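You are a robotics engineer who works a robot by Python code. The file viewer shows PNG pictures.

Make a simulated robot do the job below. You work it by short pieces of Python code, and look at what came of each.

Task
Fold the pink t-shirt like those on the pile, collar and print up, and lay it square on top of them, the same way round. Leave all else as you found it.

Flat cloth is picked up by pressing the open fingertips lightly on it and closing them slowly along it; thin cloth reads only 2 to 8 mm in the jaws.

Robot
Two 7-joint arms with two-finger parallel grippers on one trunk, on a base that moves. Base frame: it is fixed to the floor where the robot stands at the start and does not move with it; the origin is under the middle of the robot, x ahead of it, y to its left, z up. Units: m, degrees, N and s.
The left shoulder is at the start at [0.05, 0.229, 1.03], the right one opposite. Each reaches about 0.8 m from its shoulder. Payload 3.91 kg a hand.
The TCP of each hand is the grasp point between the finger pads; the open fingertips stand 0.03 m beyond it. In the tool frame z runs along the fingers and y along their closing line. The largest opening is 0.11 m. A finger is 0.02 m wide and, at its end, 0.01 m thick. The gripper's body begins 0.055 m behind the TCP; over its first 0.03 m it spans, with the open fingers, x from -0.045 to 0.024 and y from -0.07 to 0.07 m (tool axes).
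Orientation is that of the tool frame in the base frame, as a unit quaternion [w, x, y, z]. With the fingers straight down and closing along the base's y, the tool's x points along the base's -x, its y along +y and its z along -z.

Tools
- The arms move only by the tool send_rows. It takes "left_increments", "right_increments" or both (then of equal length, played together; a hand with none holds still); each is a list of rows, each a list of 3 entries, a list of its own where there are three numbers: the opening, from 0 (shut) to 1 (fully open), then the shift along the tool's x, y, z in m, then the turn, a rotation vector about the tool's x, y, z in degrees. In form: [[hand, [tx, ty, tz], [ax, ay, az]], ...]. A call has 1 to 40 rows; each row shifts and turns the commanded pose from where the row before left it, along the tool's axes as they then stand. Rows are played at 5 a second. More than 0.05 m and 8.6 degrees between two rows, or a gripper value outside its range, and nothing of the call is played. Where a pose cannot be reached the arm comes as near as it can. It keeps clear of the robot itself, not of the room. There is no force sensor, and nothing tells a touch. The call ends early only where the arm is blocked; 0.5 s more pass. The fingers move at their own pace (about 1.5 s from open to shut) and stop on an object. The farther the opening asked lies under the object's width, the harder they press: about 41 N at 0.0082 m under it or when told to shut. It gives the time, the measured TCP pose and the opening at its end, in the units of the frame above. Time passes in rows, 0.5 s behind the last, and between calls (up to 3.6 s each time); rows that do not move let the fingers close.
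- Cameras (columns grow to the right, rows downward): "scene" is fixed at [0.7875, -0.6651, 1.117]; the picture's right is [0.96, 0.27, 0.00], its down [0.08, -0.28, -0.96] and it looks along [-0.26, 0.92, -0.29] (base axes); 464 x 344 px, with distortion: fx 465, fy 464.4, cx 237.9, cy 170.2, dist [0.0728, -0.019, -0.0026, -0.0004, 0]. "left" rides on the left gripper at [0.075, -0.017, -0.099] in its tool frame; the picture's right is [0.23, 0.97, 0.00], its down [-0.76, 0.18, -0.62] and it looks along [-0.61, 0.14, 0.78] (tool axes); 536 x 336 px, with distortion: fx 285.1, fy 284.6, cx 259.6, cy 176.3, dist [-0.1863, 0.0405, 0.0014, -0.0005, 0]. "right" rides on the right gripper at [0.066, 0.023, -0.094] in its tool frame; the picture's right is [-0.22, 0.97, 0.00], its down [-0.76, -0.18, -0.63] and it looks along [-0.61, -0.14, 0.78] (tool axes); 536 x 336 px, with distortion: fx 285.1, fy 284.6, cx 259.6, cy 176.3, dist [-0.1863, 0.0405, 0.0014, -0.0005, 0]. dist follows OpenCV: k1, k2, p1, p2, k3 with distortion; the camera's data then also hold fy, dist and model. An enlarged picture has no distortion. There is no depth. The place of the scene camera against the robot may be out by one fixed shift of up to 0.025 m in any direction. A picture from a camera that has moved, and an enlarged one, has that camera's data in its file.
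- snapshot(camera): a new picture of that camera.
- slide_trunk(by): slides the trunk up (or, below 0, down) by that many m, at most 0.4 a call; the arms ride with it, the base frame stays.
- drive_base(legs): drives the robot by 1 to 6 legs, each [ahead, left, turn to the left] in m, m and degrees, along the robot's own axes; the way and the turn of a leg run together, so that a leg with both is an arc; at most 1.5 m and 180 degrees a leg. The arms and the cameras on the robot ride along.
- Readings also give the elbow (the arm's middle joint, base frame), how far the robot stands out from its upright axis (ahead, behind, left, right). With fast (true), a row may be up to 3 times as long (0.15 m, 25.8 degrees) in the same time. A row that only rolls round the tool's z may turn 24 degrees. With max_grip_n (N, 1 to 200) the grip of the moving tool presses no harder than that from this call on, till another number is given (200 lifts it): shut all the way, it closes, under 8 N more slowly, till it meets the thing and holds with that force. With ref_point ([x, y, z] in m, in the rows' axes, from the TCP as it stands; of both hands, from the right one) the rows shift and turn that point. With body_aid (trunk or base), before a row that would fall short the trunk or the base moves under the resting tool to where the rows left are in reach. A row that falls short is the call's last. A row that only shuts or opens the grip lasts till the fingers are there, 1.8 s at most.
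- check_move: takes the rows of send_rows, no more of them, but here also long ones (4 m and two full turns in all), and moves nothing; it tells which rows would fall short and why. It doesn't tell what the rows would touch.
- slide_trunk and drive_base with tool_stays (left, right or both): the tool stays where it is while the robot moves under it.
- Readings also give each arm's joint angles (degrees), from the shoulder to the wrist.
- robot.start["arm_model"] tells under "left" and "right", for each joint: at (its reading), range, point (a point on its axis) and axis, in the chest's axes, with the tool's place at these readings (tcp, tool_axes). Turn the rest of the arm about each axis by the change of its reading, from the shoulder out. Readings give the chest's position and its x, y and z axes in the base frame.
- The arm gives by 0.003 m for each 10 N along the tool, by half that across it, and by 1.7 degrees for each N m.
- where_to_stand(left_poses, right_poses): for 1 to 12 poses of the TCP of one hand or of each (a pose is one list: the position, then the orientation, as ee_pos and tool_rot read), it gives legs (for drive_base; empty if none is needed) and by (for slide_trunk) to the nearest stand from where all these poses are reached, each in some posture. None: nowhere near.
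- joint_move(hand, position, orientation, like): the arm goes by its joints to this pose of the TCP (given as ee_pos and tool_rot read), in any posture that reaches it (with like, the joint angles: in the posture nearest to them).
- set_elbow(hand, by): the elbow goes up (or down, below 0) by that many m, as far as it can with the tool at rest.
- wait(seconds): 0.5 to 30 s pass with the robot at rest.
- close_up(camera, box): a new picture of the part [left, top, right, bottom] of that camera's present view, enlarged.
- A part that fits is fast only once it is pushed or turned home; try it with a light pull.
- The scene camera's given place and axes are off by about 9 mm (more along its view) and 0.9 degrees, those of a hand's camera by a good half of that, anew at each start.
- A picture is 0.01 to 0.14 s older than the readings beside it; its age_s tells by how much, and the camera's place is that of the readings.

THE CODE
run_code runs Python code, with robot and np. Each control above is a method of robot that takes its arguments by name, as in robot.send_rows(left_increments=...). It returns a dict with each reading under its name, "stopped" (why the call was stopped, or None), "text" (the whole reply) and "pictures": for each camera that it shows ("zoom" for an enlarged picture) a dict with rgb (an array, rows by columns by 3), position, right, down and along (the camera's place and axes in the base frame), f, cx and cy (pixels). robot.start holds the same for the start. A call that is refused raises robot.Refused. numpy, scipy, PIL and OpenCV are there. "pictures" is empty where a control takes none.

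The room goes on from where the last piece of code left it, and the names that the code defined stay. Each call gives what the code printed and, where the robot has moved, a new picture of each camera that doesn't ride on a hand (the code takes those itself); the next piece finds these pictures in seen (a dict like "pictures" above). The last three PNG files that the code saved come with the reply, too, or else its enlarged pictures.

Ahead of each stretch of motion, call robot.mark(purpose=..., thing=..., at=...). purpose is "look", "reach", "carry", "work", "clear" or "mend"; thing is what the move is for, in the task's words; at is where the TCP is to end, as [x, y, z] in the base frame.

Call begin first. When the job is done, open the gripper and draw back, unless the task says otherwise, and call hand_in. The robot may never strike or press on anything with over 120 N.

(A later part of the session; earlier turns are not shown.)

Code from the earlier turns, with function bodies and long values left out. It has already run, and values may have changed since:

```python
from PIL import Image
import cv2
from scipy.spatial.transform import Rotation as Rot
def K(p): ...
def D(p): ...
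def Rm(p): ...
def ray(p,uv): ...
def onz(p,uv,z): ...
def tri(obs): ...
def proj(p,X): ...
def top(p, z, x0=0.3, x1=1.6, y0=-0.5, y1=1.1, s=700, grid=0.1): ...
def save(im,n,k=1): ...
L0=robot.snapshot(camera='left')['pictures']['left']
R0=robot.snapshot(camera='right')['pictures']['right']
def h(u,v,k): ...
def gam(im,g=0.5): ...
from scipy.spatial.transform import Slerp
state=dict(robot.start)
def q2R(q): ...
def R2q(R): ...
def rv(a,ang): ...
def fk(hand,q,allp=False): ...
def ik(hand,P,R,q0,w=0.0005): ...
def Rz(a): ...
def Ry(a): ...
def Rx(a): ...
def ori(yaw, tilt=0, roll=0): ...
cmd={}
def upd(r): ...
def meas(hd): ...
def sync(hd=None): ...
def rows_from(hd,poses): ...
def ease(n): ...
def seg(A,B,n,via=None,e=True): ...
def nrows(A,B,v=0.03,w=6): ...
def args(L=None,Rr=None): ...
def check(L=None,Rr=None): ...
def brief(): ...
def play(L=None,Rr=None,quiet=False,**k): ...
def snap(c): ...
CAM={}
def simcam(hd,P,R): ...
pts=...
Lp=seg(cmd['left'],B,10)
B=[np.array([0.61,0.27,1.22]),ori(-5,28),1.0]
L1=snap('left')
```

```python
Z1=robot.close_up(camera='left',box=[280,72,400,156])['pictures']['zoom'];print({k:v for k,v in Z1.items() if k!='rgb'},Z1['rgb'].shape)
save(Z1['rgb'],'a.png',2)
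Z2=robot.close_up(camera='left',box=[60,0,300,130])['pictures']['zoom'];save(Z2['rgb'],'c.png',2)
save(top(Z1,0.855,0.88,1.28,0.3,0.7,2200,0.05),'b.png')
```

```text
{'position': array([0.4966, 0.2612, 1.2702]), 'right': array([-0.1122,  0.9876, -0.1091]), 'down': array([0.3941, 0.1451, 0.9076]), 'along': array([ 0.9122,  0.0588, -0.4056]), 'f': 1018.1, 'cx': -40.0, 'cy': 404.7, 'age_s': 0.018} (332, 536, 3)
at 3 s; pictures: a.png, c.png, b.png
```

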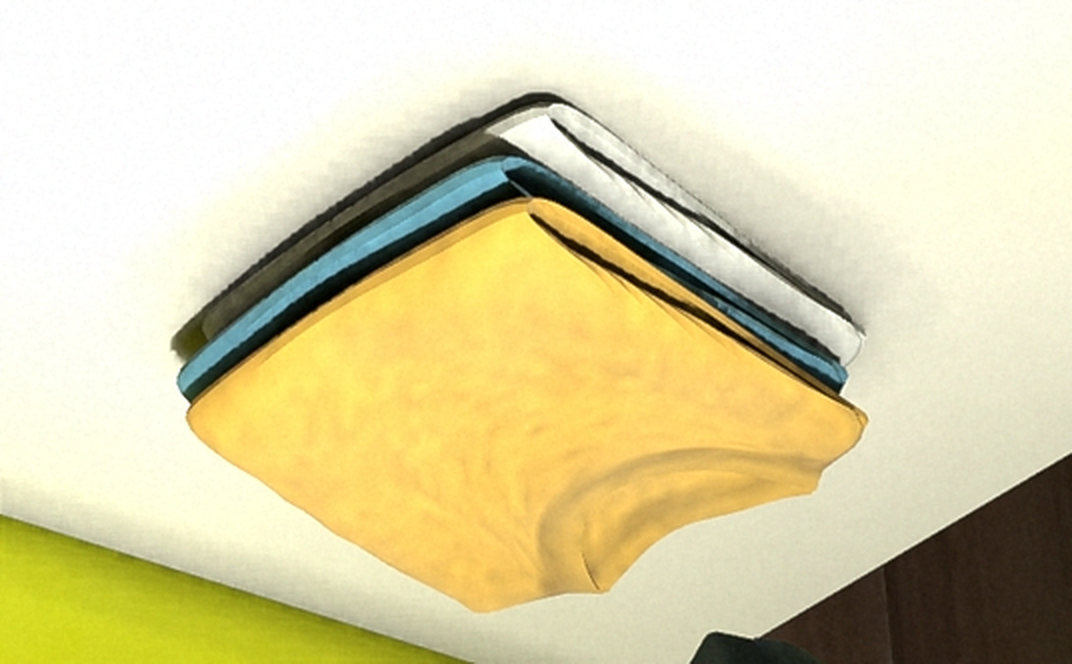

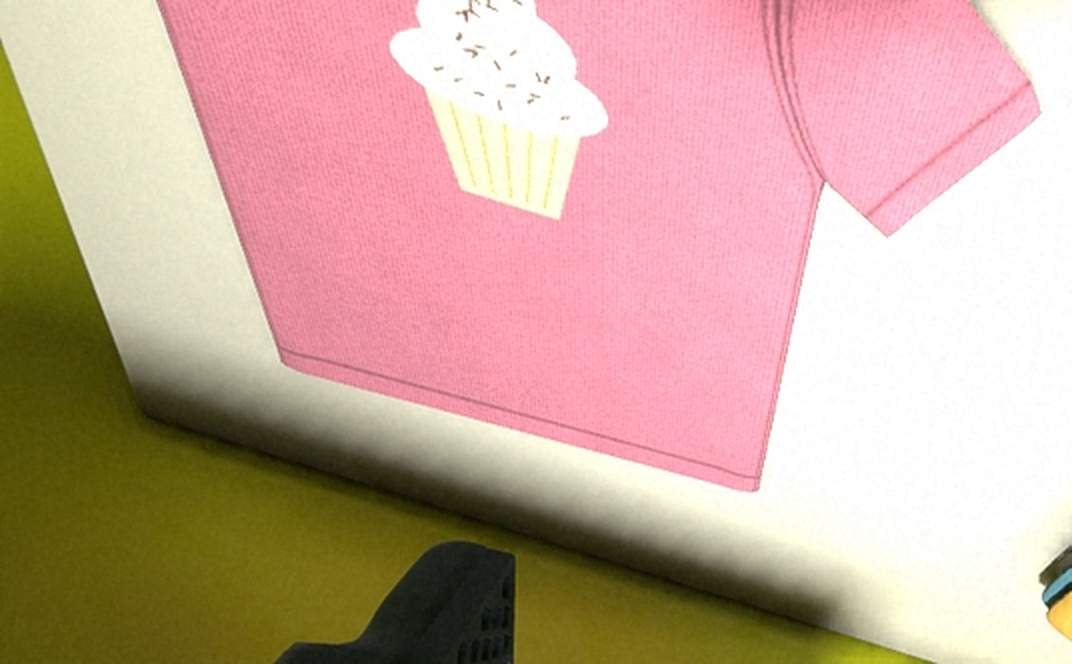

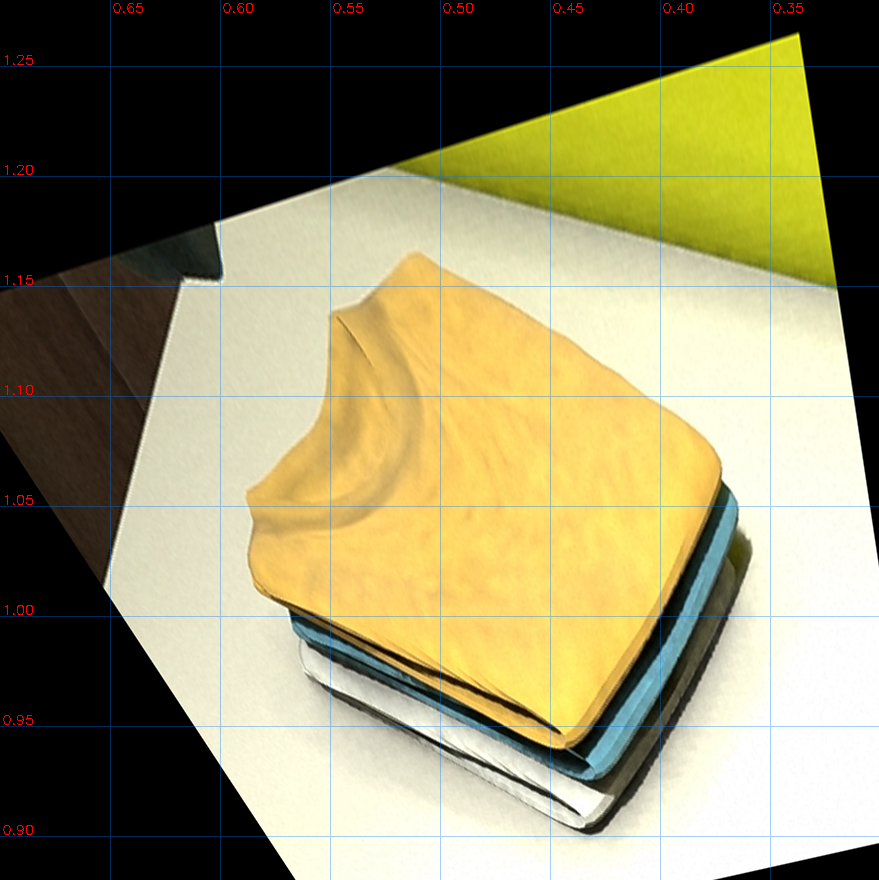

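```python
def zoom(c,box): return robot.close_up(camera=c,box=[int(b) for b in box])['pictures']['zoom']
ZS=zoom('scene',[255,165,464,322]);save(ZS['rgb'],'a.png',3)
ZP=zoom('scene',[384,125,464,185])
print('yellow corner',tri([(ZP,h(637,300,2)),(Z1,h(533,205,2))]))
print('blue corner',tri([(ZP,h(658,415,2)),(Z1,h(510,163,2))]))
print('white corner',tri([(ZP,h(610,492,2)),(Z1,h(552,107,2))]))
save(top(ZS,0.80,0.6,1.1,-0.2,0.35,1800,0.05),'b.png')
save(top(Z2,0.80,0.6,1.1,-0.2,0.35,1800,0.05),'c.png')
```

```text
yellow corner (array([0.9488, 0.4467, 0.8513]), [0.0011926979331002001, 0.0011926979331004677])
blue corner (array([0.9551, 0.4426, 0.83  ]), [0.0005130436027119267, 0.0005130436027118599])
white corner (array([0.9498, 0.4537, 0.8108]), [0.0004974193030743352, 0.0004974193030745615])
at 3 s; pictures: a.png, b.png, c.png
```

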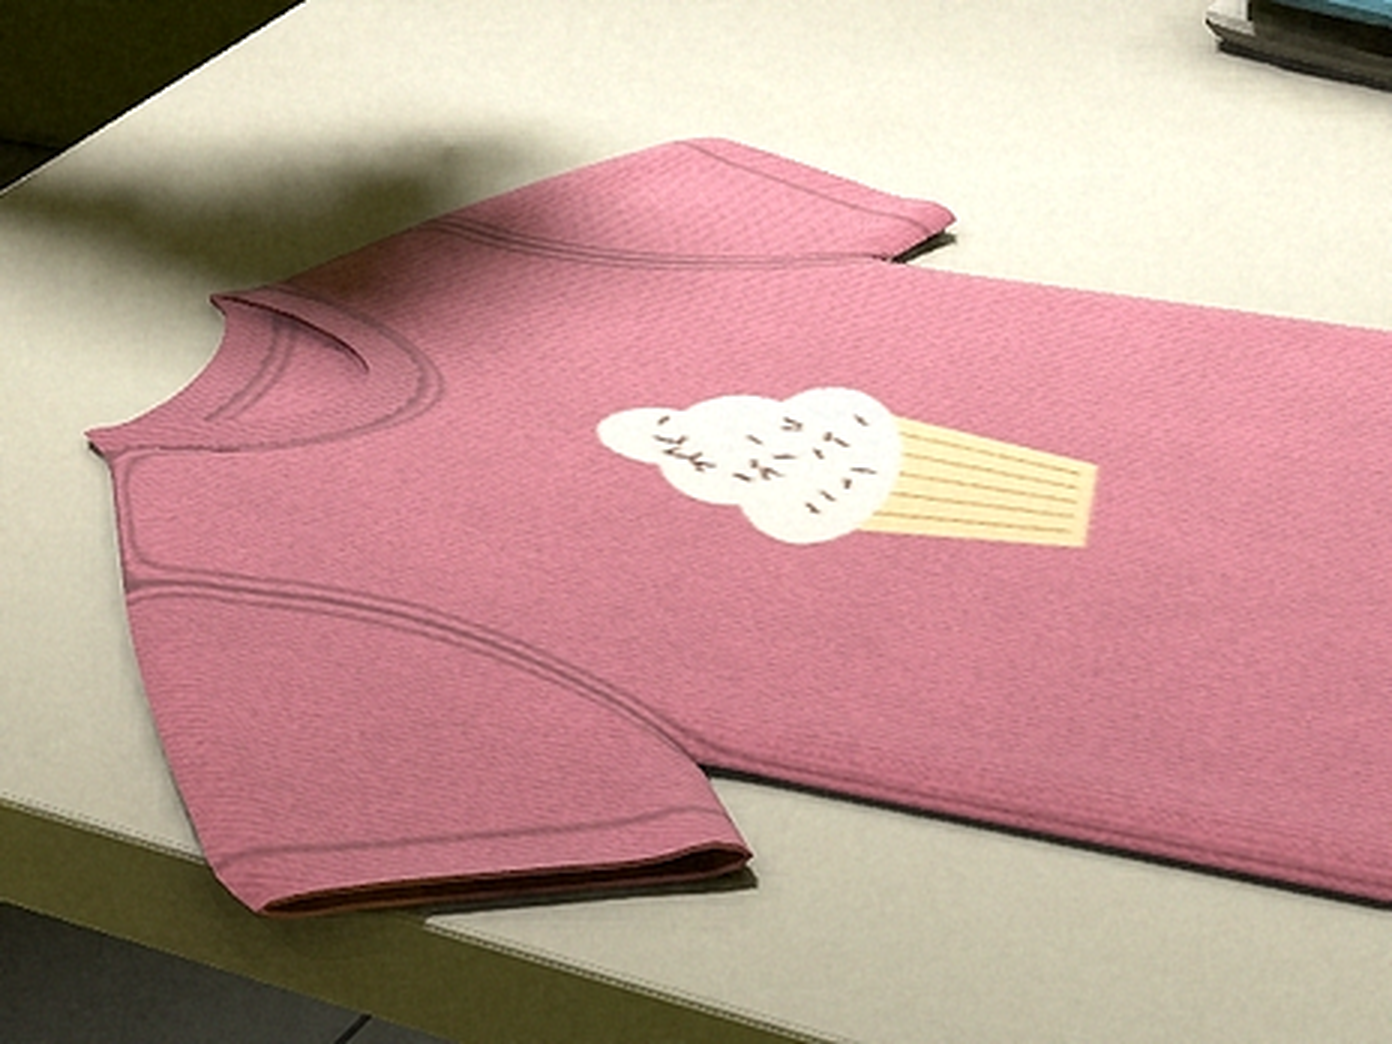

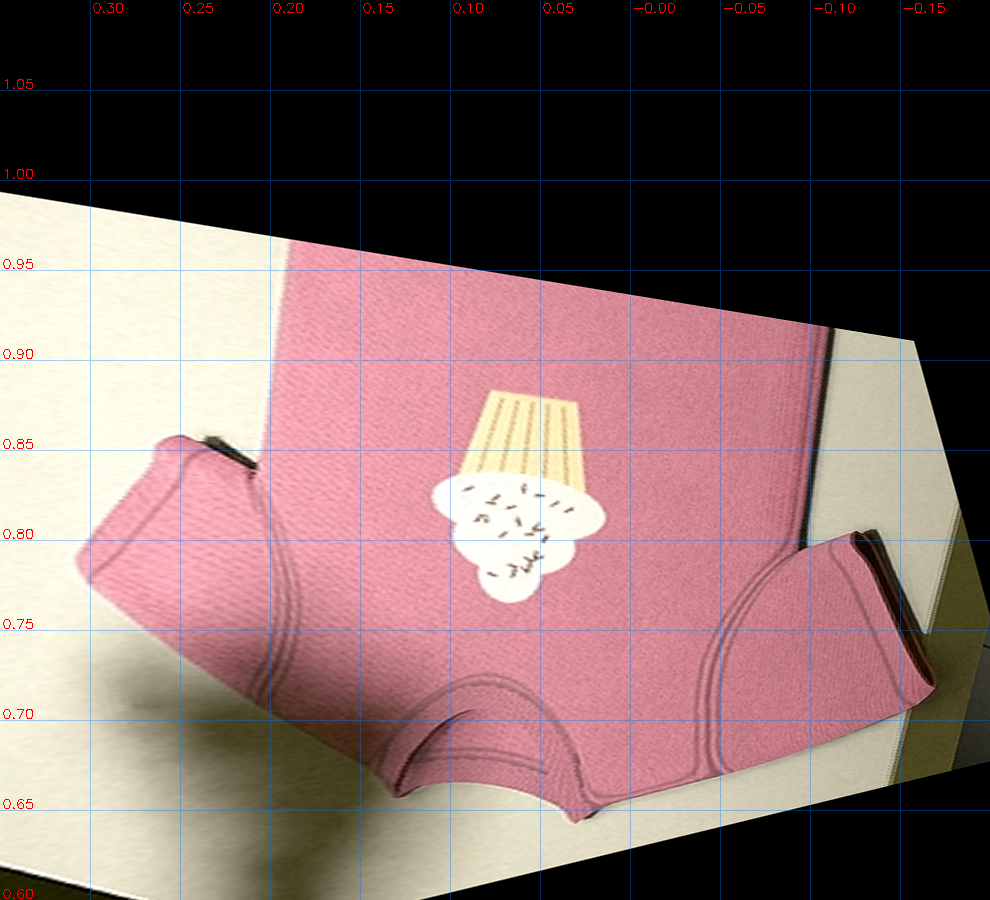

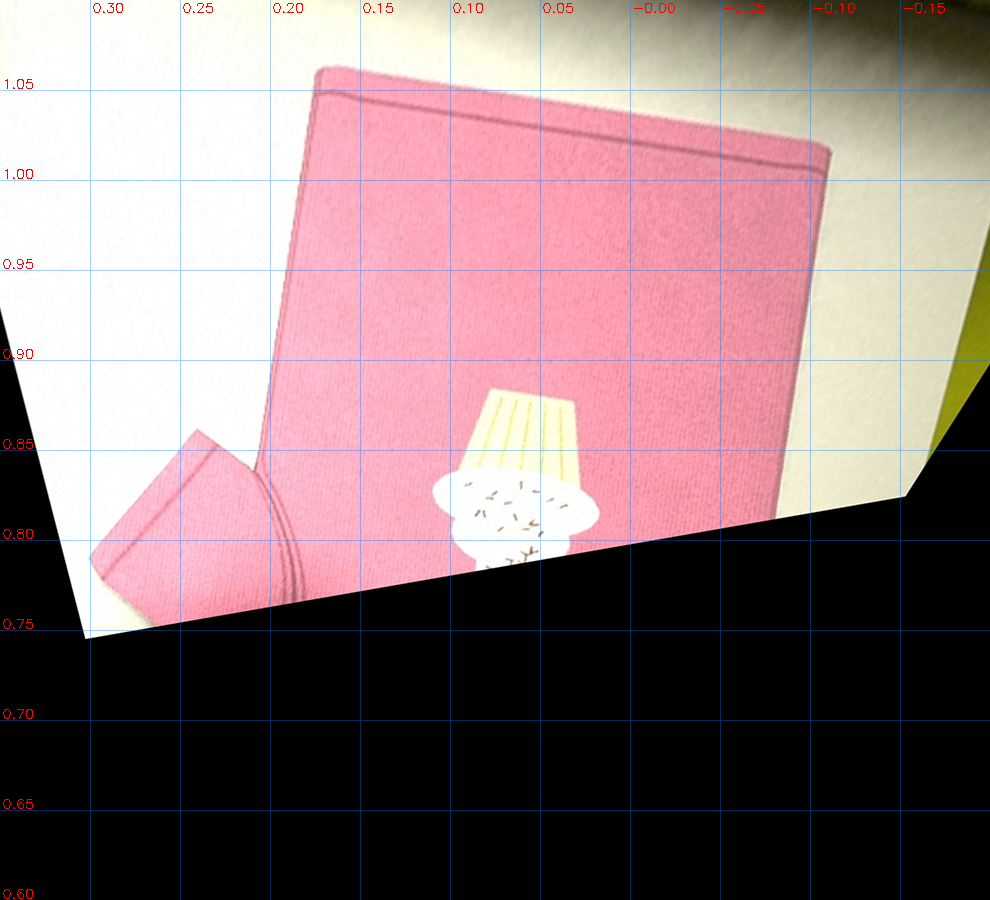

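```python
TH=-15.0;O=np.array([0.501,-0.100,0]);RT=Rz(TH);ZT=0.797
def W(u,v,z): return O+RT@np.array([u,v,z])
def T(P): return (np.asarray(P)-O)@RT
def onu(p,uv,u):
    o,d=ray(p,uv);o2=T(o);d2=d@RT;return o2+d2*(u-o2[0])/d2[0]
for uv in [(410,480),(72,403),(0,450),(0,560),(460,440),(480,260),(722,400)]:
    print(uv,onu(L1,h(*uv,2),0.605))
for uv in [(155,160),(715,325),(1071,97)]: print(T(onz(L1,h(*uv,2),ZT)))
z=zoom('left',[0,150,100,310]);save(gam(z['rgb'],0.6),'a.png',2)
z=zoom('left',[170,215,250,265]);save(gam(z['rgb'],0.6),'b.png',2)
R1=snap('right')
```

```text
(410, 480) [0.605  0.4634 1.1463]
(72, 403) [0.605  0.0547 1.145 ]
(0, 450) [ 0.605  -0.0049  1.216 ]
(0, 560) [0.605  0.0369 1.3278]
(460, 440) [0.605  0.5186 1.0831]
(480, 260) [0.605  0.5062 0.8095]
(722, 400) [0.605  0.947  0.9302]
[0.6026 0.0243 0.797 ]
[0.5985 0.9321 0.797 ]
[0.0032 0.9226 0.797 ]
at 3 s; pictures: a.png, b.png
```

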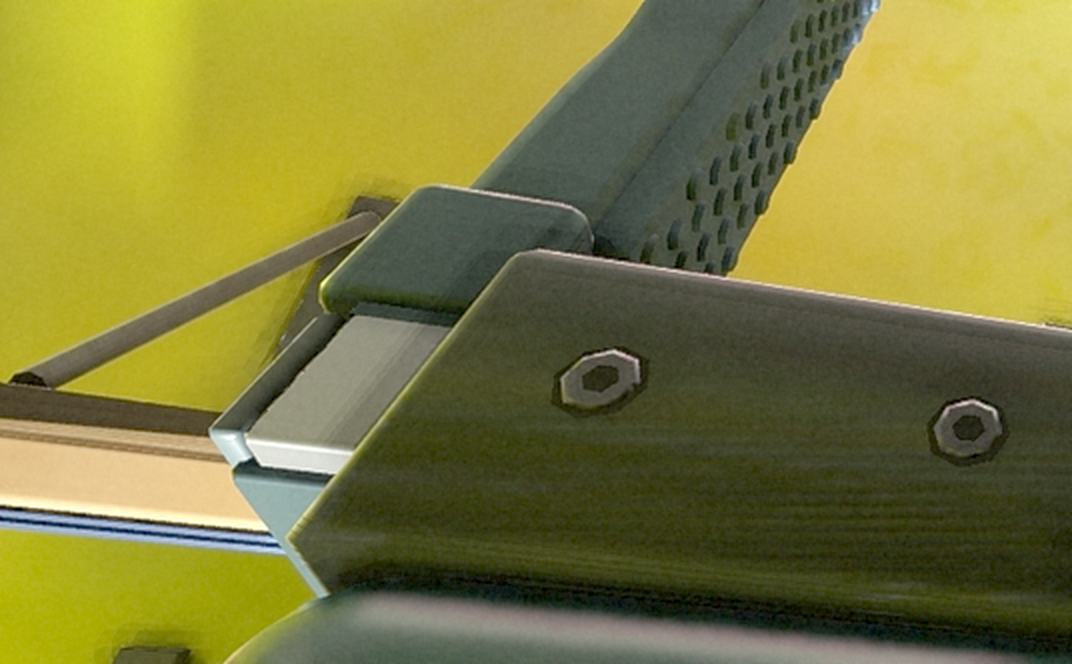

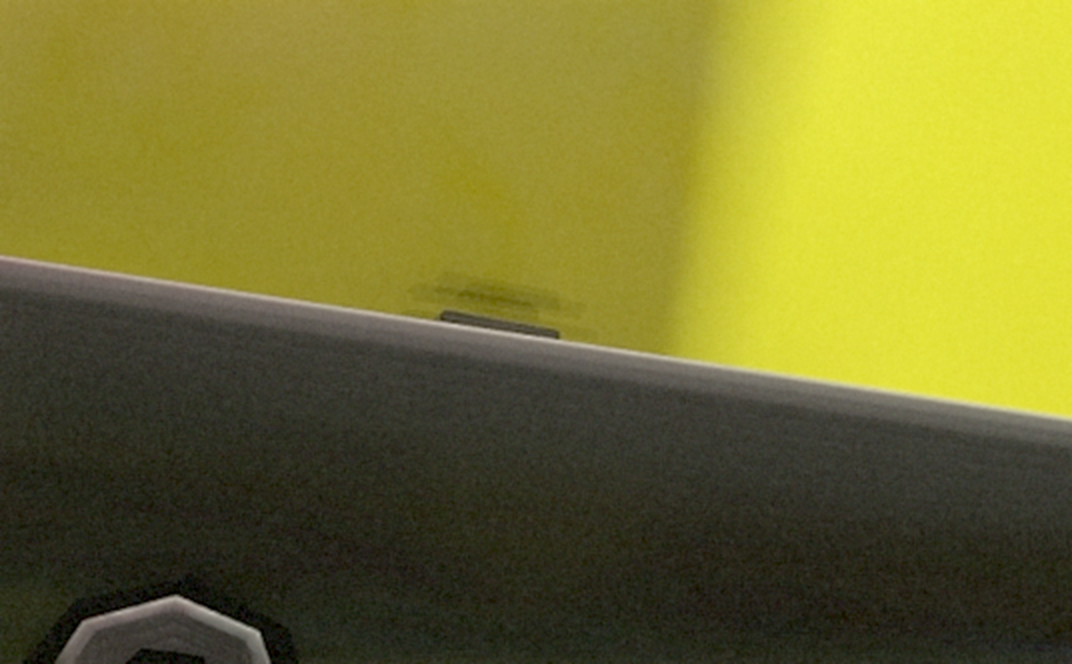

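```python
zs=zoom('left',[0,150,100,310])
def onv(p,uv,v):
    o,d=ray(p,uv);o2=T(o);d2=d@RT;return o2+d2*(v-o2[1])/d2[1]
a=onu(zs,h(370,218,2),0.598);print(a,onv(zs,h(30,380,2),a[1]),onv(zs,h(0,420,2),a[1]-0.04),onv(zs,h(0,505,2),a[1]-0.04))
def chainik(hd,poses,base,q0=None,zc=1.03,pr=True):
    # poses in the table frame; base=(u,v,heading rel. table)
    q=np.array(q0 if q0 is not None else state[hd+'_joint angles'],float);Rb=Rz(base[2]);out=[]
    for P,R in poses:
        Pc=Rb.T@(np.array(P)-[base[0],base[1],zc]);q,e,a=ik(hd,Pc,Rb.T@R,q)
        _,_,pts=fk(hd,q,True);el=Rb@pts[3]+[base[0],base[1],zc];wr=Rb@pts[5]+[base[0],base[1],zc]
        if pr: print(hd,np.round(P,3),'e %.3f %.1f'%(e,a),np.round(q),'elbow',np.round(el,2),'wrist',np.round(wr,2))
        out.append(q)
    return out
# ori(yaw,tilt,roll): left hand yaw -90 faces inward
for hd,sg in [('left',1),('right',-1)]:
    q0=[98,36,-66,106,-74,115,-104] if hd=='right' else [87.6, 34.2, -63.2, 81.9, 84.1, -114.9, 45.9]
    ps=[([0.13,0.217+sg*0.11,0.93],ori(-90*sg,10)),([0.13,0.217+sg*0.11,0.83],ori(-90*sg,0)),([0.08,0.25+sg*0.11,1.0],ori(-90*sg,10)),([0.03,0.28+sg*0.11,1.1],ori(-90*sg,15)),([-0.01,0.29+sg*0.11,1.18],ori(-90*sg,15)),([-0.01,0.29+sg*0.11,1.18],Ry(-20)@ori(-90*sg,20))]
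    chainik(hd,ps,(-0.33,0.28,0),q0)
```

```text
[0.598  0.0548 1.1561] [0.4187 0.0548 1.2662] [0.4862 0.0148 1.2824] [0.5143 0.0148 1.316 ]
left [0.13  0.327 0.93 ] e 0.000 0.0 [  82.   22.  -64.   94.   88. -104.  -20.] elbow [0.01 0.61 1.  ] wrist [0.13 0.36 1.12]
left [0.13  0.327 0.83 ] e 0.000 0.0 [  76.   20.  -74.   93.   77. -102.  -20.] elbow [0.01 0.6  0.96] wrist [0.13 0.33 1.02]
left [0.08 0.36 1.  ] e 0.000 0.0 [  88.   28.  -58.  103.   99. -111.  -12.] elbow [0.   0.64 1.03] wrist [0.08 0.39 1.19]
left [0.03 0.39 1.1 ] e 0.000 0.0 [ 100.   33.  -52.  104.  115. -114.   -6.] elbow [-0.02  0.66  1.09] wrist [0.03 0.44 1.28]
left [-0.01  0.4   1.18] e 0.000 0.0 [ 119.   35.  -59.   97.  130. -114.   -6.] elbow [-0.05  0.67  1.17] wrist [-0.01  0.45  1.36]
left [-0.01  0.4   1.18] e 0.000 0.0 [ 119.   41.  -55.  110.  118. -105.   -9.] elbow [-0.07  0.7   1.16] wrist [-0.07  0.47  1.35]
right [0.13  0.107 0.93 ] e 0.053 27.4 [ 111.   44. -100.  121.  -90.   79. -171.] elbow [-0.06 -0.15  1.11] wrist [0.04 0.13 1.1 ]
right [0.13  0.107 0.83 ] e 0.035 20.9 [ 130.   23. -146.  121.  -96.   43. -171.] elbow [-0.05 -0.06  1.2 ] wrist [0.04 0.13 0.99]
right [0.08 0.14 1.  ] e 0.044 16.6 [  86.   34.  -53.  116.  -80.  114. -171.] elbow [-0.02 -0.11  1.02] wrist [0.03 0.14 1.19]
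right [0.03 0.17 1.1 ] e 0.025 9.0 [  97.   31.  -46.  110.  -66.  114. -171.] elbow [-0.01 -0.1   1.08] wrist [0.   0.13 1.28]
right [-0.01  0.18  1.18] e 0.018 6.5 [ 112.   29.  -49.  101.  -54.  114. -171.] elbow [-0.03 -0.09  1.15] wrist [-0.03  0.13  1.35]
right [-0.01  0.18  1.18] e 0.019 7.0 [ 109.   29.  -40.  113.  -70.  114. -171.] elbow [-0.02 -0.09  1.13] wrist [-0.09  0.12  1.34]
at 3 s; pictures: 025_zoom.png
```

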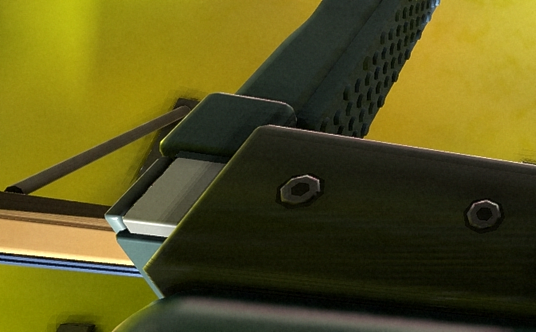

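```python
def base(): 
    x,y,hh=state['robot x, y, heading'];return np.array([x,y,0]),hh
def baseT():
    b,hh=base();t=T(b);return (t[0],t[1],hh-TH)
def leg(u,v,hd):
    b,hh=base();d=Rz(hh).T@(W(u,v,0)-b);th=np.radians(hd+TH-hh)
    V=np.eye(2) if abs(th)<1e-6 else np.array([[np.sin(th),-(1-np.cos(th))],[1-np.cos(th),np.sin(th)]])/th
    a=np.linalg.solve(V,d[:2]);return [float(a[0]),float(a[1]),float(np.degrees(th))]
b,hh=base()
PRr=b+Rz(hh)@np.array([0.49,-0.179,0.94]);RRr=ori(hh+96.7,0)
PLr=b+Rz(hh)@np.array([0.465,0.04,0.94]);RLr=ori(hh-83.3,0)
q,e,a=ik('right',PRr-[0,0,1.03],RRr,[82,22,-64,94,88,-104,-20]);print(q,e,a)
robot.mark(purpose='reach',thing='the shoulders of the pink t-shirt',at=list(W(0.16,0.111,0.94)))
r=robot.joint_move(hand='right',position=[float(x) for x in PRr],orientation=R2q(RRr),like=[float(x) for x in q]);upd(r);print(r['stopped']);sync('right');brief()
Lp=seg(cmd['left'],[PLr,RLr,0.38],15);check(Lp)
print(leg(-0.33,0.29,0))
```

```text
[  85.4831   35.0142  -65.2023   91.5394   86.6361 -112.2507  -41.8502] 1.302156214672254e-07 4.740083295254342e-05
None
left [0.6097 0.2703 1.2201] err [-0.0003  0.0003  0.0001] ang 0.1 w 0.1099 [123.9, 22.0, -79.1, 35.6, 84.9, -101.5, 9.4] elbow [0.2919, 0.327, 1.1979]
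right [ 0.4899 -0.1754  0.94  ] err [0. 0. 0.] ang 0.0 w 0.1099 [87.2, 35.6, -67.9, 91.6, 88.2, -110.6, -41.7] elbow [0.3131, -0.395, 1.0249]
t 8.3 base [-0.0007, 0.0018, 0.2] chest [0.0002, 0.0, 1.0302]
left_increments 15 max step 0.033262909870718685 7.036644252192066
every row is in reach
[0.22253804670753022, 0.2956278937184857, -15.2]
at 8 s; pictures: scene
```

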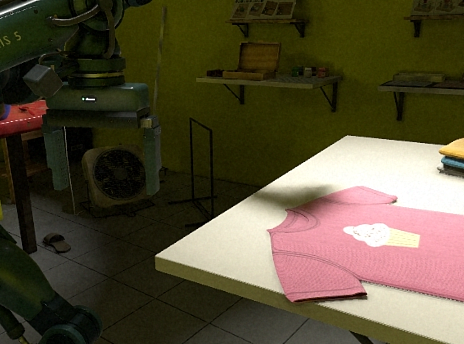

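```python
robot.mark(purpose='reach',thing='the shoulders of the pink t-shirt',at=list(W(0.135,0.33,0.94)))
play(Lp)
r=robot.drive_base(legs=[leg(-0.33,0.29,0)]);upd(r);print(r['stopped']);sync();brief();print(baseT(),state['stands out'])
L2=snap('left');R2=snap('right');S2=snap('scene')
save(L2['rgb'],'a.png',2);save(R2['rgb'],'b.png',2);save(gam(S2['rgb'],0.55),'c.png',3)
for hd in cmd: print(T(cmd[hd][0]))
```

```text
left [0.4645 0.0432 0.94  ] err [ 0.0003 -0.0002  0.    ] ang 0.1 w 0.042 [97.6, 19.4, -81.9, 88.5, 96.9, -100.7, -12.9] elbow [0.3459, 0.3141, 1.0719]
right [ 0.4899 -0.1752  0.9399] err [ 0.      0.0002 -0.0001] ang 0.1 w 0.1099 [87.3, 35.6, -67.9, 91.6, 88.2, -110.6, -41.7] elbow [0.313, -0.394, 1.0249]
t 12.0 base [-0.0007, 0.0018, 0.2] chest [-0.0001, -0.0001, 1.0293]
None
left [0.7106 0.181  0.9398] err [0. 0. 0.] ang 0.0 w 0.042 [97.5, 19.5, -81.9, 88.5, 96.9, -100.7, -12.9] elbow [0.6651, 0.4729, 1.0709]
right [ 0.6783 -0.0367  0.9395] err [0. 0. 0.] ang 0.0 w 0.1099 [87.3, 35.6, -67.9, 91.5, 88.2, -110.6, -41.7] elbow [0.4501, -0.2028, 1.025]
t 15.0 base [0.2473, 0.2588, -14.8] chest [0.2506, 0.2594, 1.0294]
(np.float64(-0.3379196555123211), np.float64(0.28091179473000816), 0.1999999999999993) [0.56, 0.3, 0.38, 0.46]
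[0.1297 0.3257 0.9398]
[0.1549 0.107  0.9395]
at 15 s; pictures: scene, a.png, b.png, c.png
```

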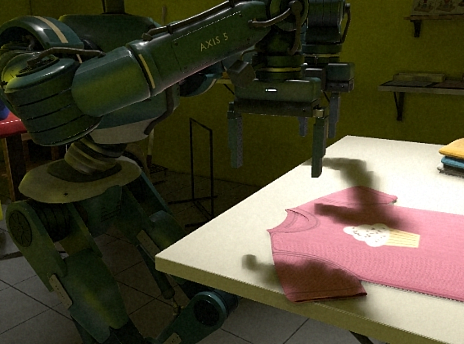

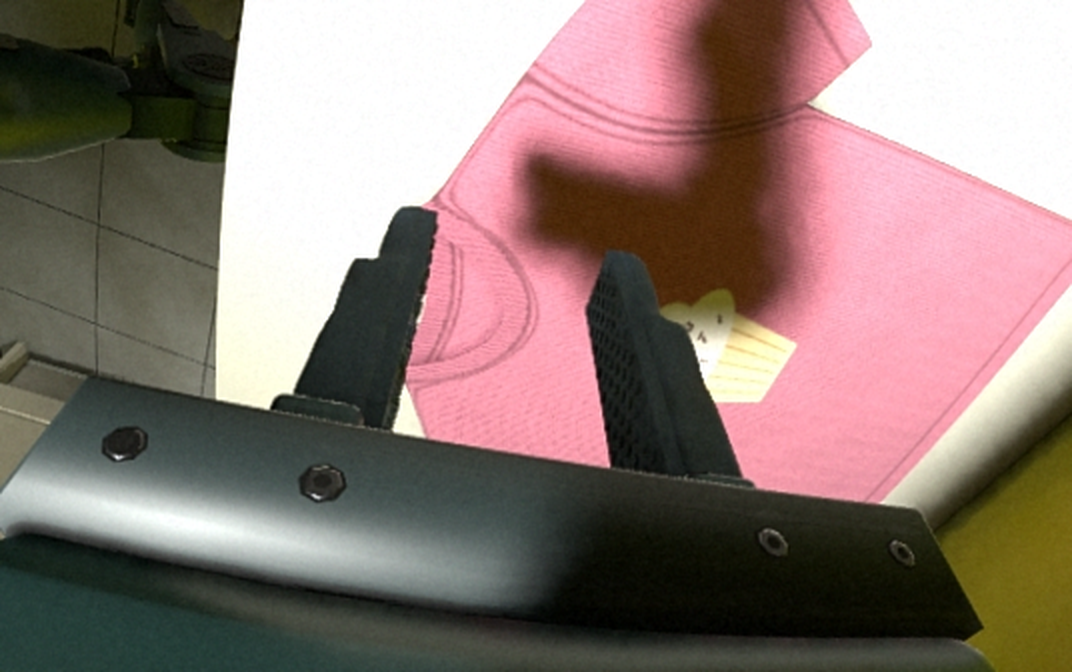

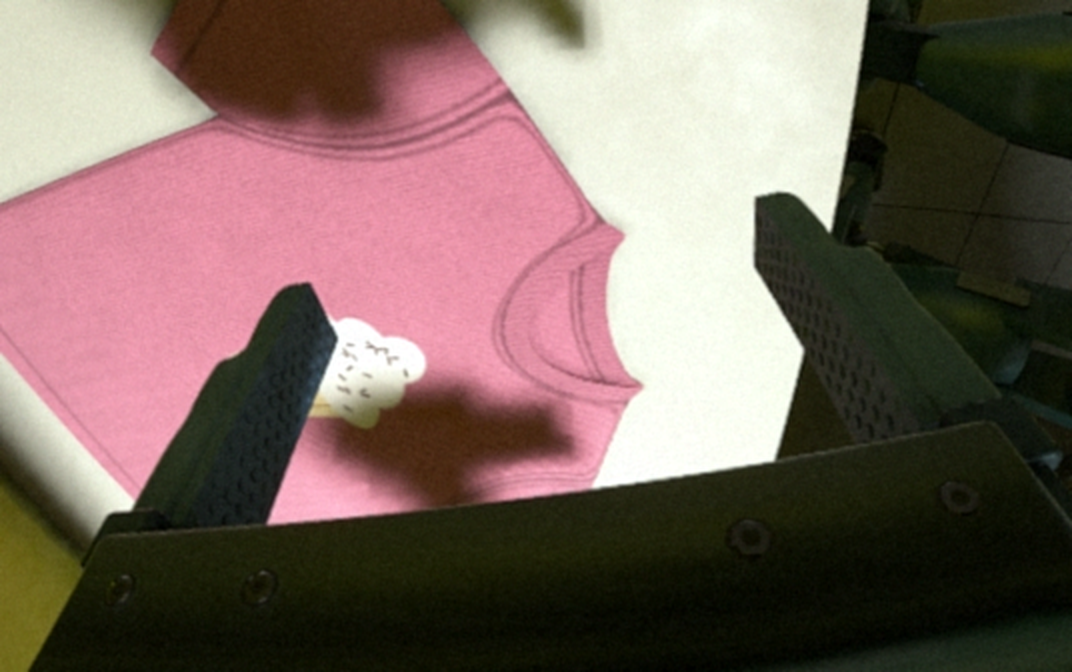

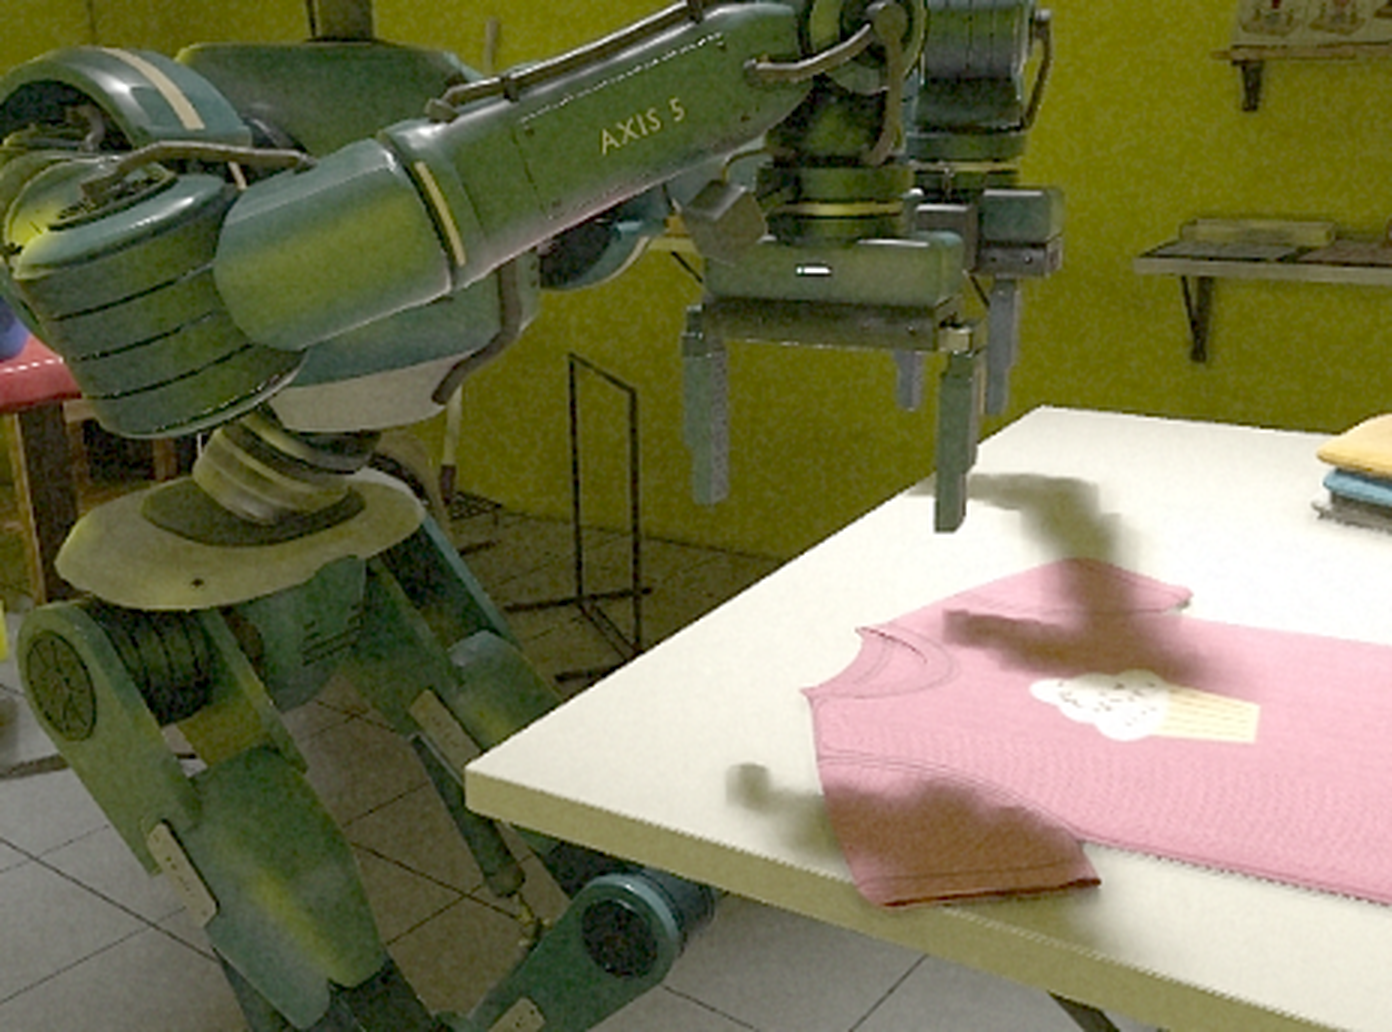

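```python
def topT(p,z,u0=-0.05,u1=0.62,v0=-0.08,v1=0.62,s=1400,grid=0.05):
    q=dict(p);q['position']=T(p['position'])
    for k in('right','down','along'): q[k]=np.asarray(p[k])@RT
    return top(q,z,u0,u1,v0,v1,s,grid)
save(topT(L2,0.80),'a.png');save(topT(R2,0.80),'b.png');save(topT(S2,0.80),'c.png')
print('R tip',[T(x) if i==0 else x for i,x in enumerate(tri([(R2,h(624,234,2)),(L2,h(406,384,2))]))],T(tri([(R2,h(624,234,2)),(ZS,h(86,433,3))])[0]))
print('L tip',T(tri([(R2,h(642,386,2)),(ZS,h(210,297,3))])[0]))
print('cup',T(tri([(L2,h(796,344,2)),(ZS,h(1098,465,3))])[0]),T(tri([(L2,h(796,344,2)),(Z2,h(559,219,2))])[0]))
print('armpit L',T(tri([(L2,h(808,104,2)),(Z2,h(824,183,2))])[0]),T(tri([(L2,h(808,104,2)),(ZS,h(890,260,3))])[0]))
print('armpit R',T(tri([(R2,h(217,115,2)),(ZS,h(700,760,3))])[0]))
for uv,v in [((425,510),0.36),((425,510),0.30),((540,300),0.36),((540,300),0.30),((500,640),0.42),((545,690),0.42),((620,925),0.40)]: print(uv,onv(S2,h(*uv,3),v))
```

```text
R tip [array([0.1169, 0.1599, 0.79  ]), [0.002876694318265652, 0.0028766943182657254]] [0.1142 0.1486 0.8082]
L tip [0.1064 0.2338 0.8131]
cup [0.3204 0.2705 0.7973] [0.3143 0.2724 0.8047]
armpit L [0.2197 0.3837 0.8369] [0.2441 0.3837 0.7989]
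armpit R [0.2816 0.0779 0.8019]
(425, 510) [-0.3442  0.36    0.7844]
(425, 510) [-0.2888  0.3     0.8084]
(540, 300) [-0.2174  0.36    0.9669]
(540, 300) [-0.1712  0.3     0.9777]
(500, 640) [-0.3216  0.42    0.6525]
(545, 690) [-0.2739  0.42    0.6154]
(620, 925) [-0.1856  0.4     0.4218]
at 15 s; pictures: a.png, b.png, c.png
```

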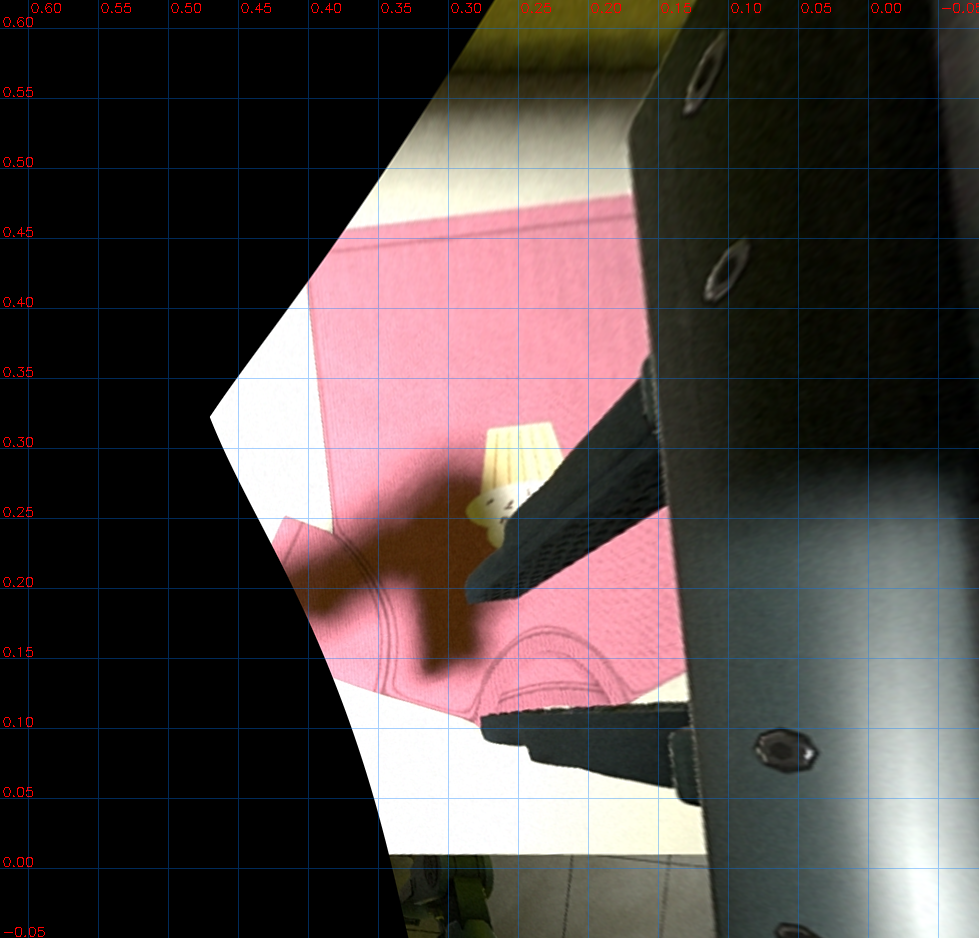

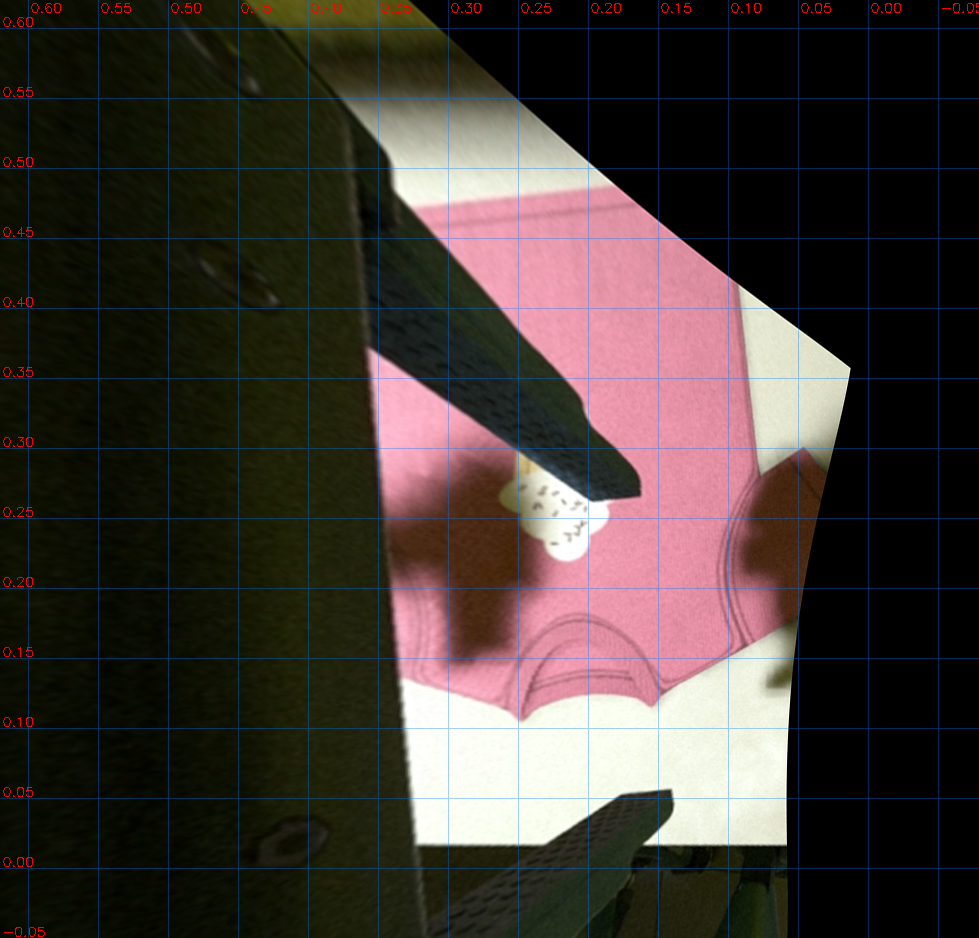

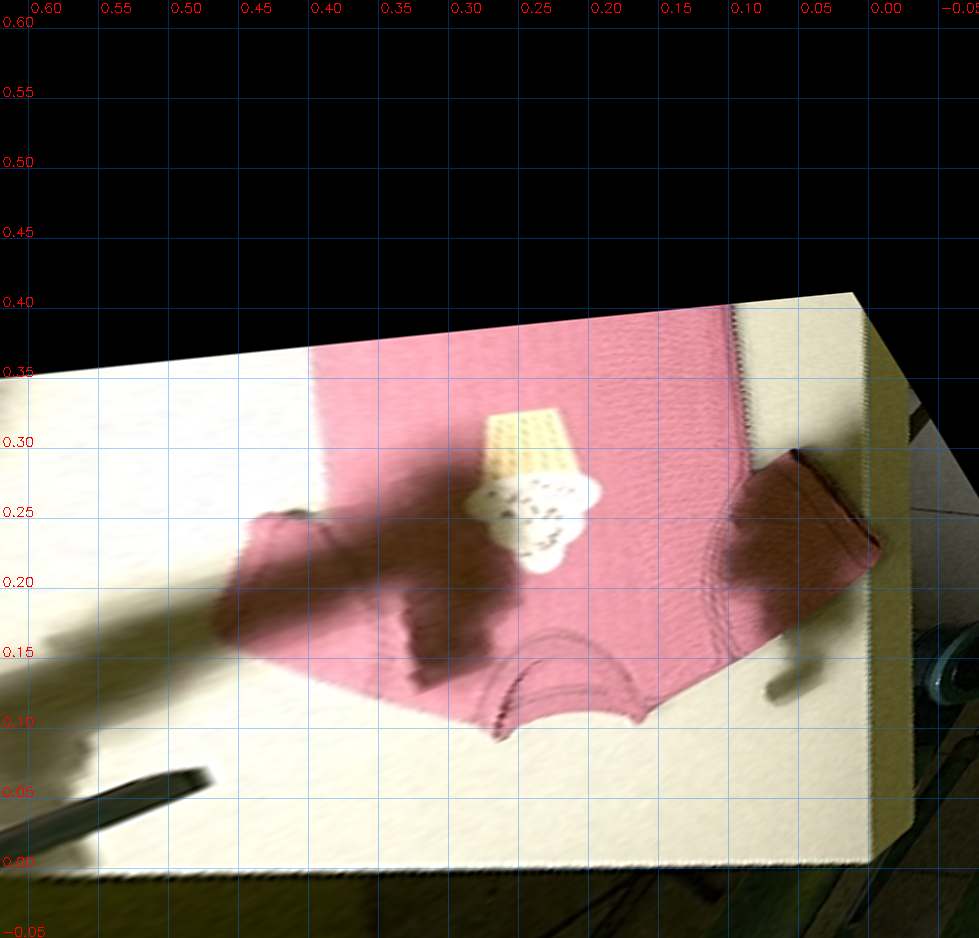

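```python
def tipcorners(hd,wd=None):
    P,R=meas(hd);wd=state[hd+'_width'] if wd is None else wd
    return np.array([P+R@np.array([x,sy*(wd/2+t),0.03]) for sy in(-1,1) for t,x in[(0,-.01),(0,.01),(.01,.01),(.01,-.01)]])
def draw(p,pts,k=2,poly=4,col=(0,255,0)):
    im=np.array(Image.fromarray(p['rgb']).resize((p['rgb'].shape[1]*k,p['rgb'].shape[0]*k),Image.LANCZOS))
    uv=(proj(p,pts)+.5)*k-.5
    for i in range(0,len(uv),poly):
        cv2.polylines(im,[np.round(uv[i:i+poly]).astype(np.int32)],True,col,1)
    return im
ZL2=zoom('left',[170,20,450,215]);ZR2=zoom('right',[90,30,410,230]);ZS2=zoom('scene',[215,105,355,205])
save(draw(ZL2,tipcorners('left')),'a.png');save(draw(ZR2,tipcorners('right')),'b.png');save(draw(ZS2,np.vstack([tipcorners('left'),tipcorners('right')])),'c.png')
ST2=dict(state)
```

```text
at 15 s; pictures: a.png, b.png, c.png
```

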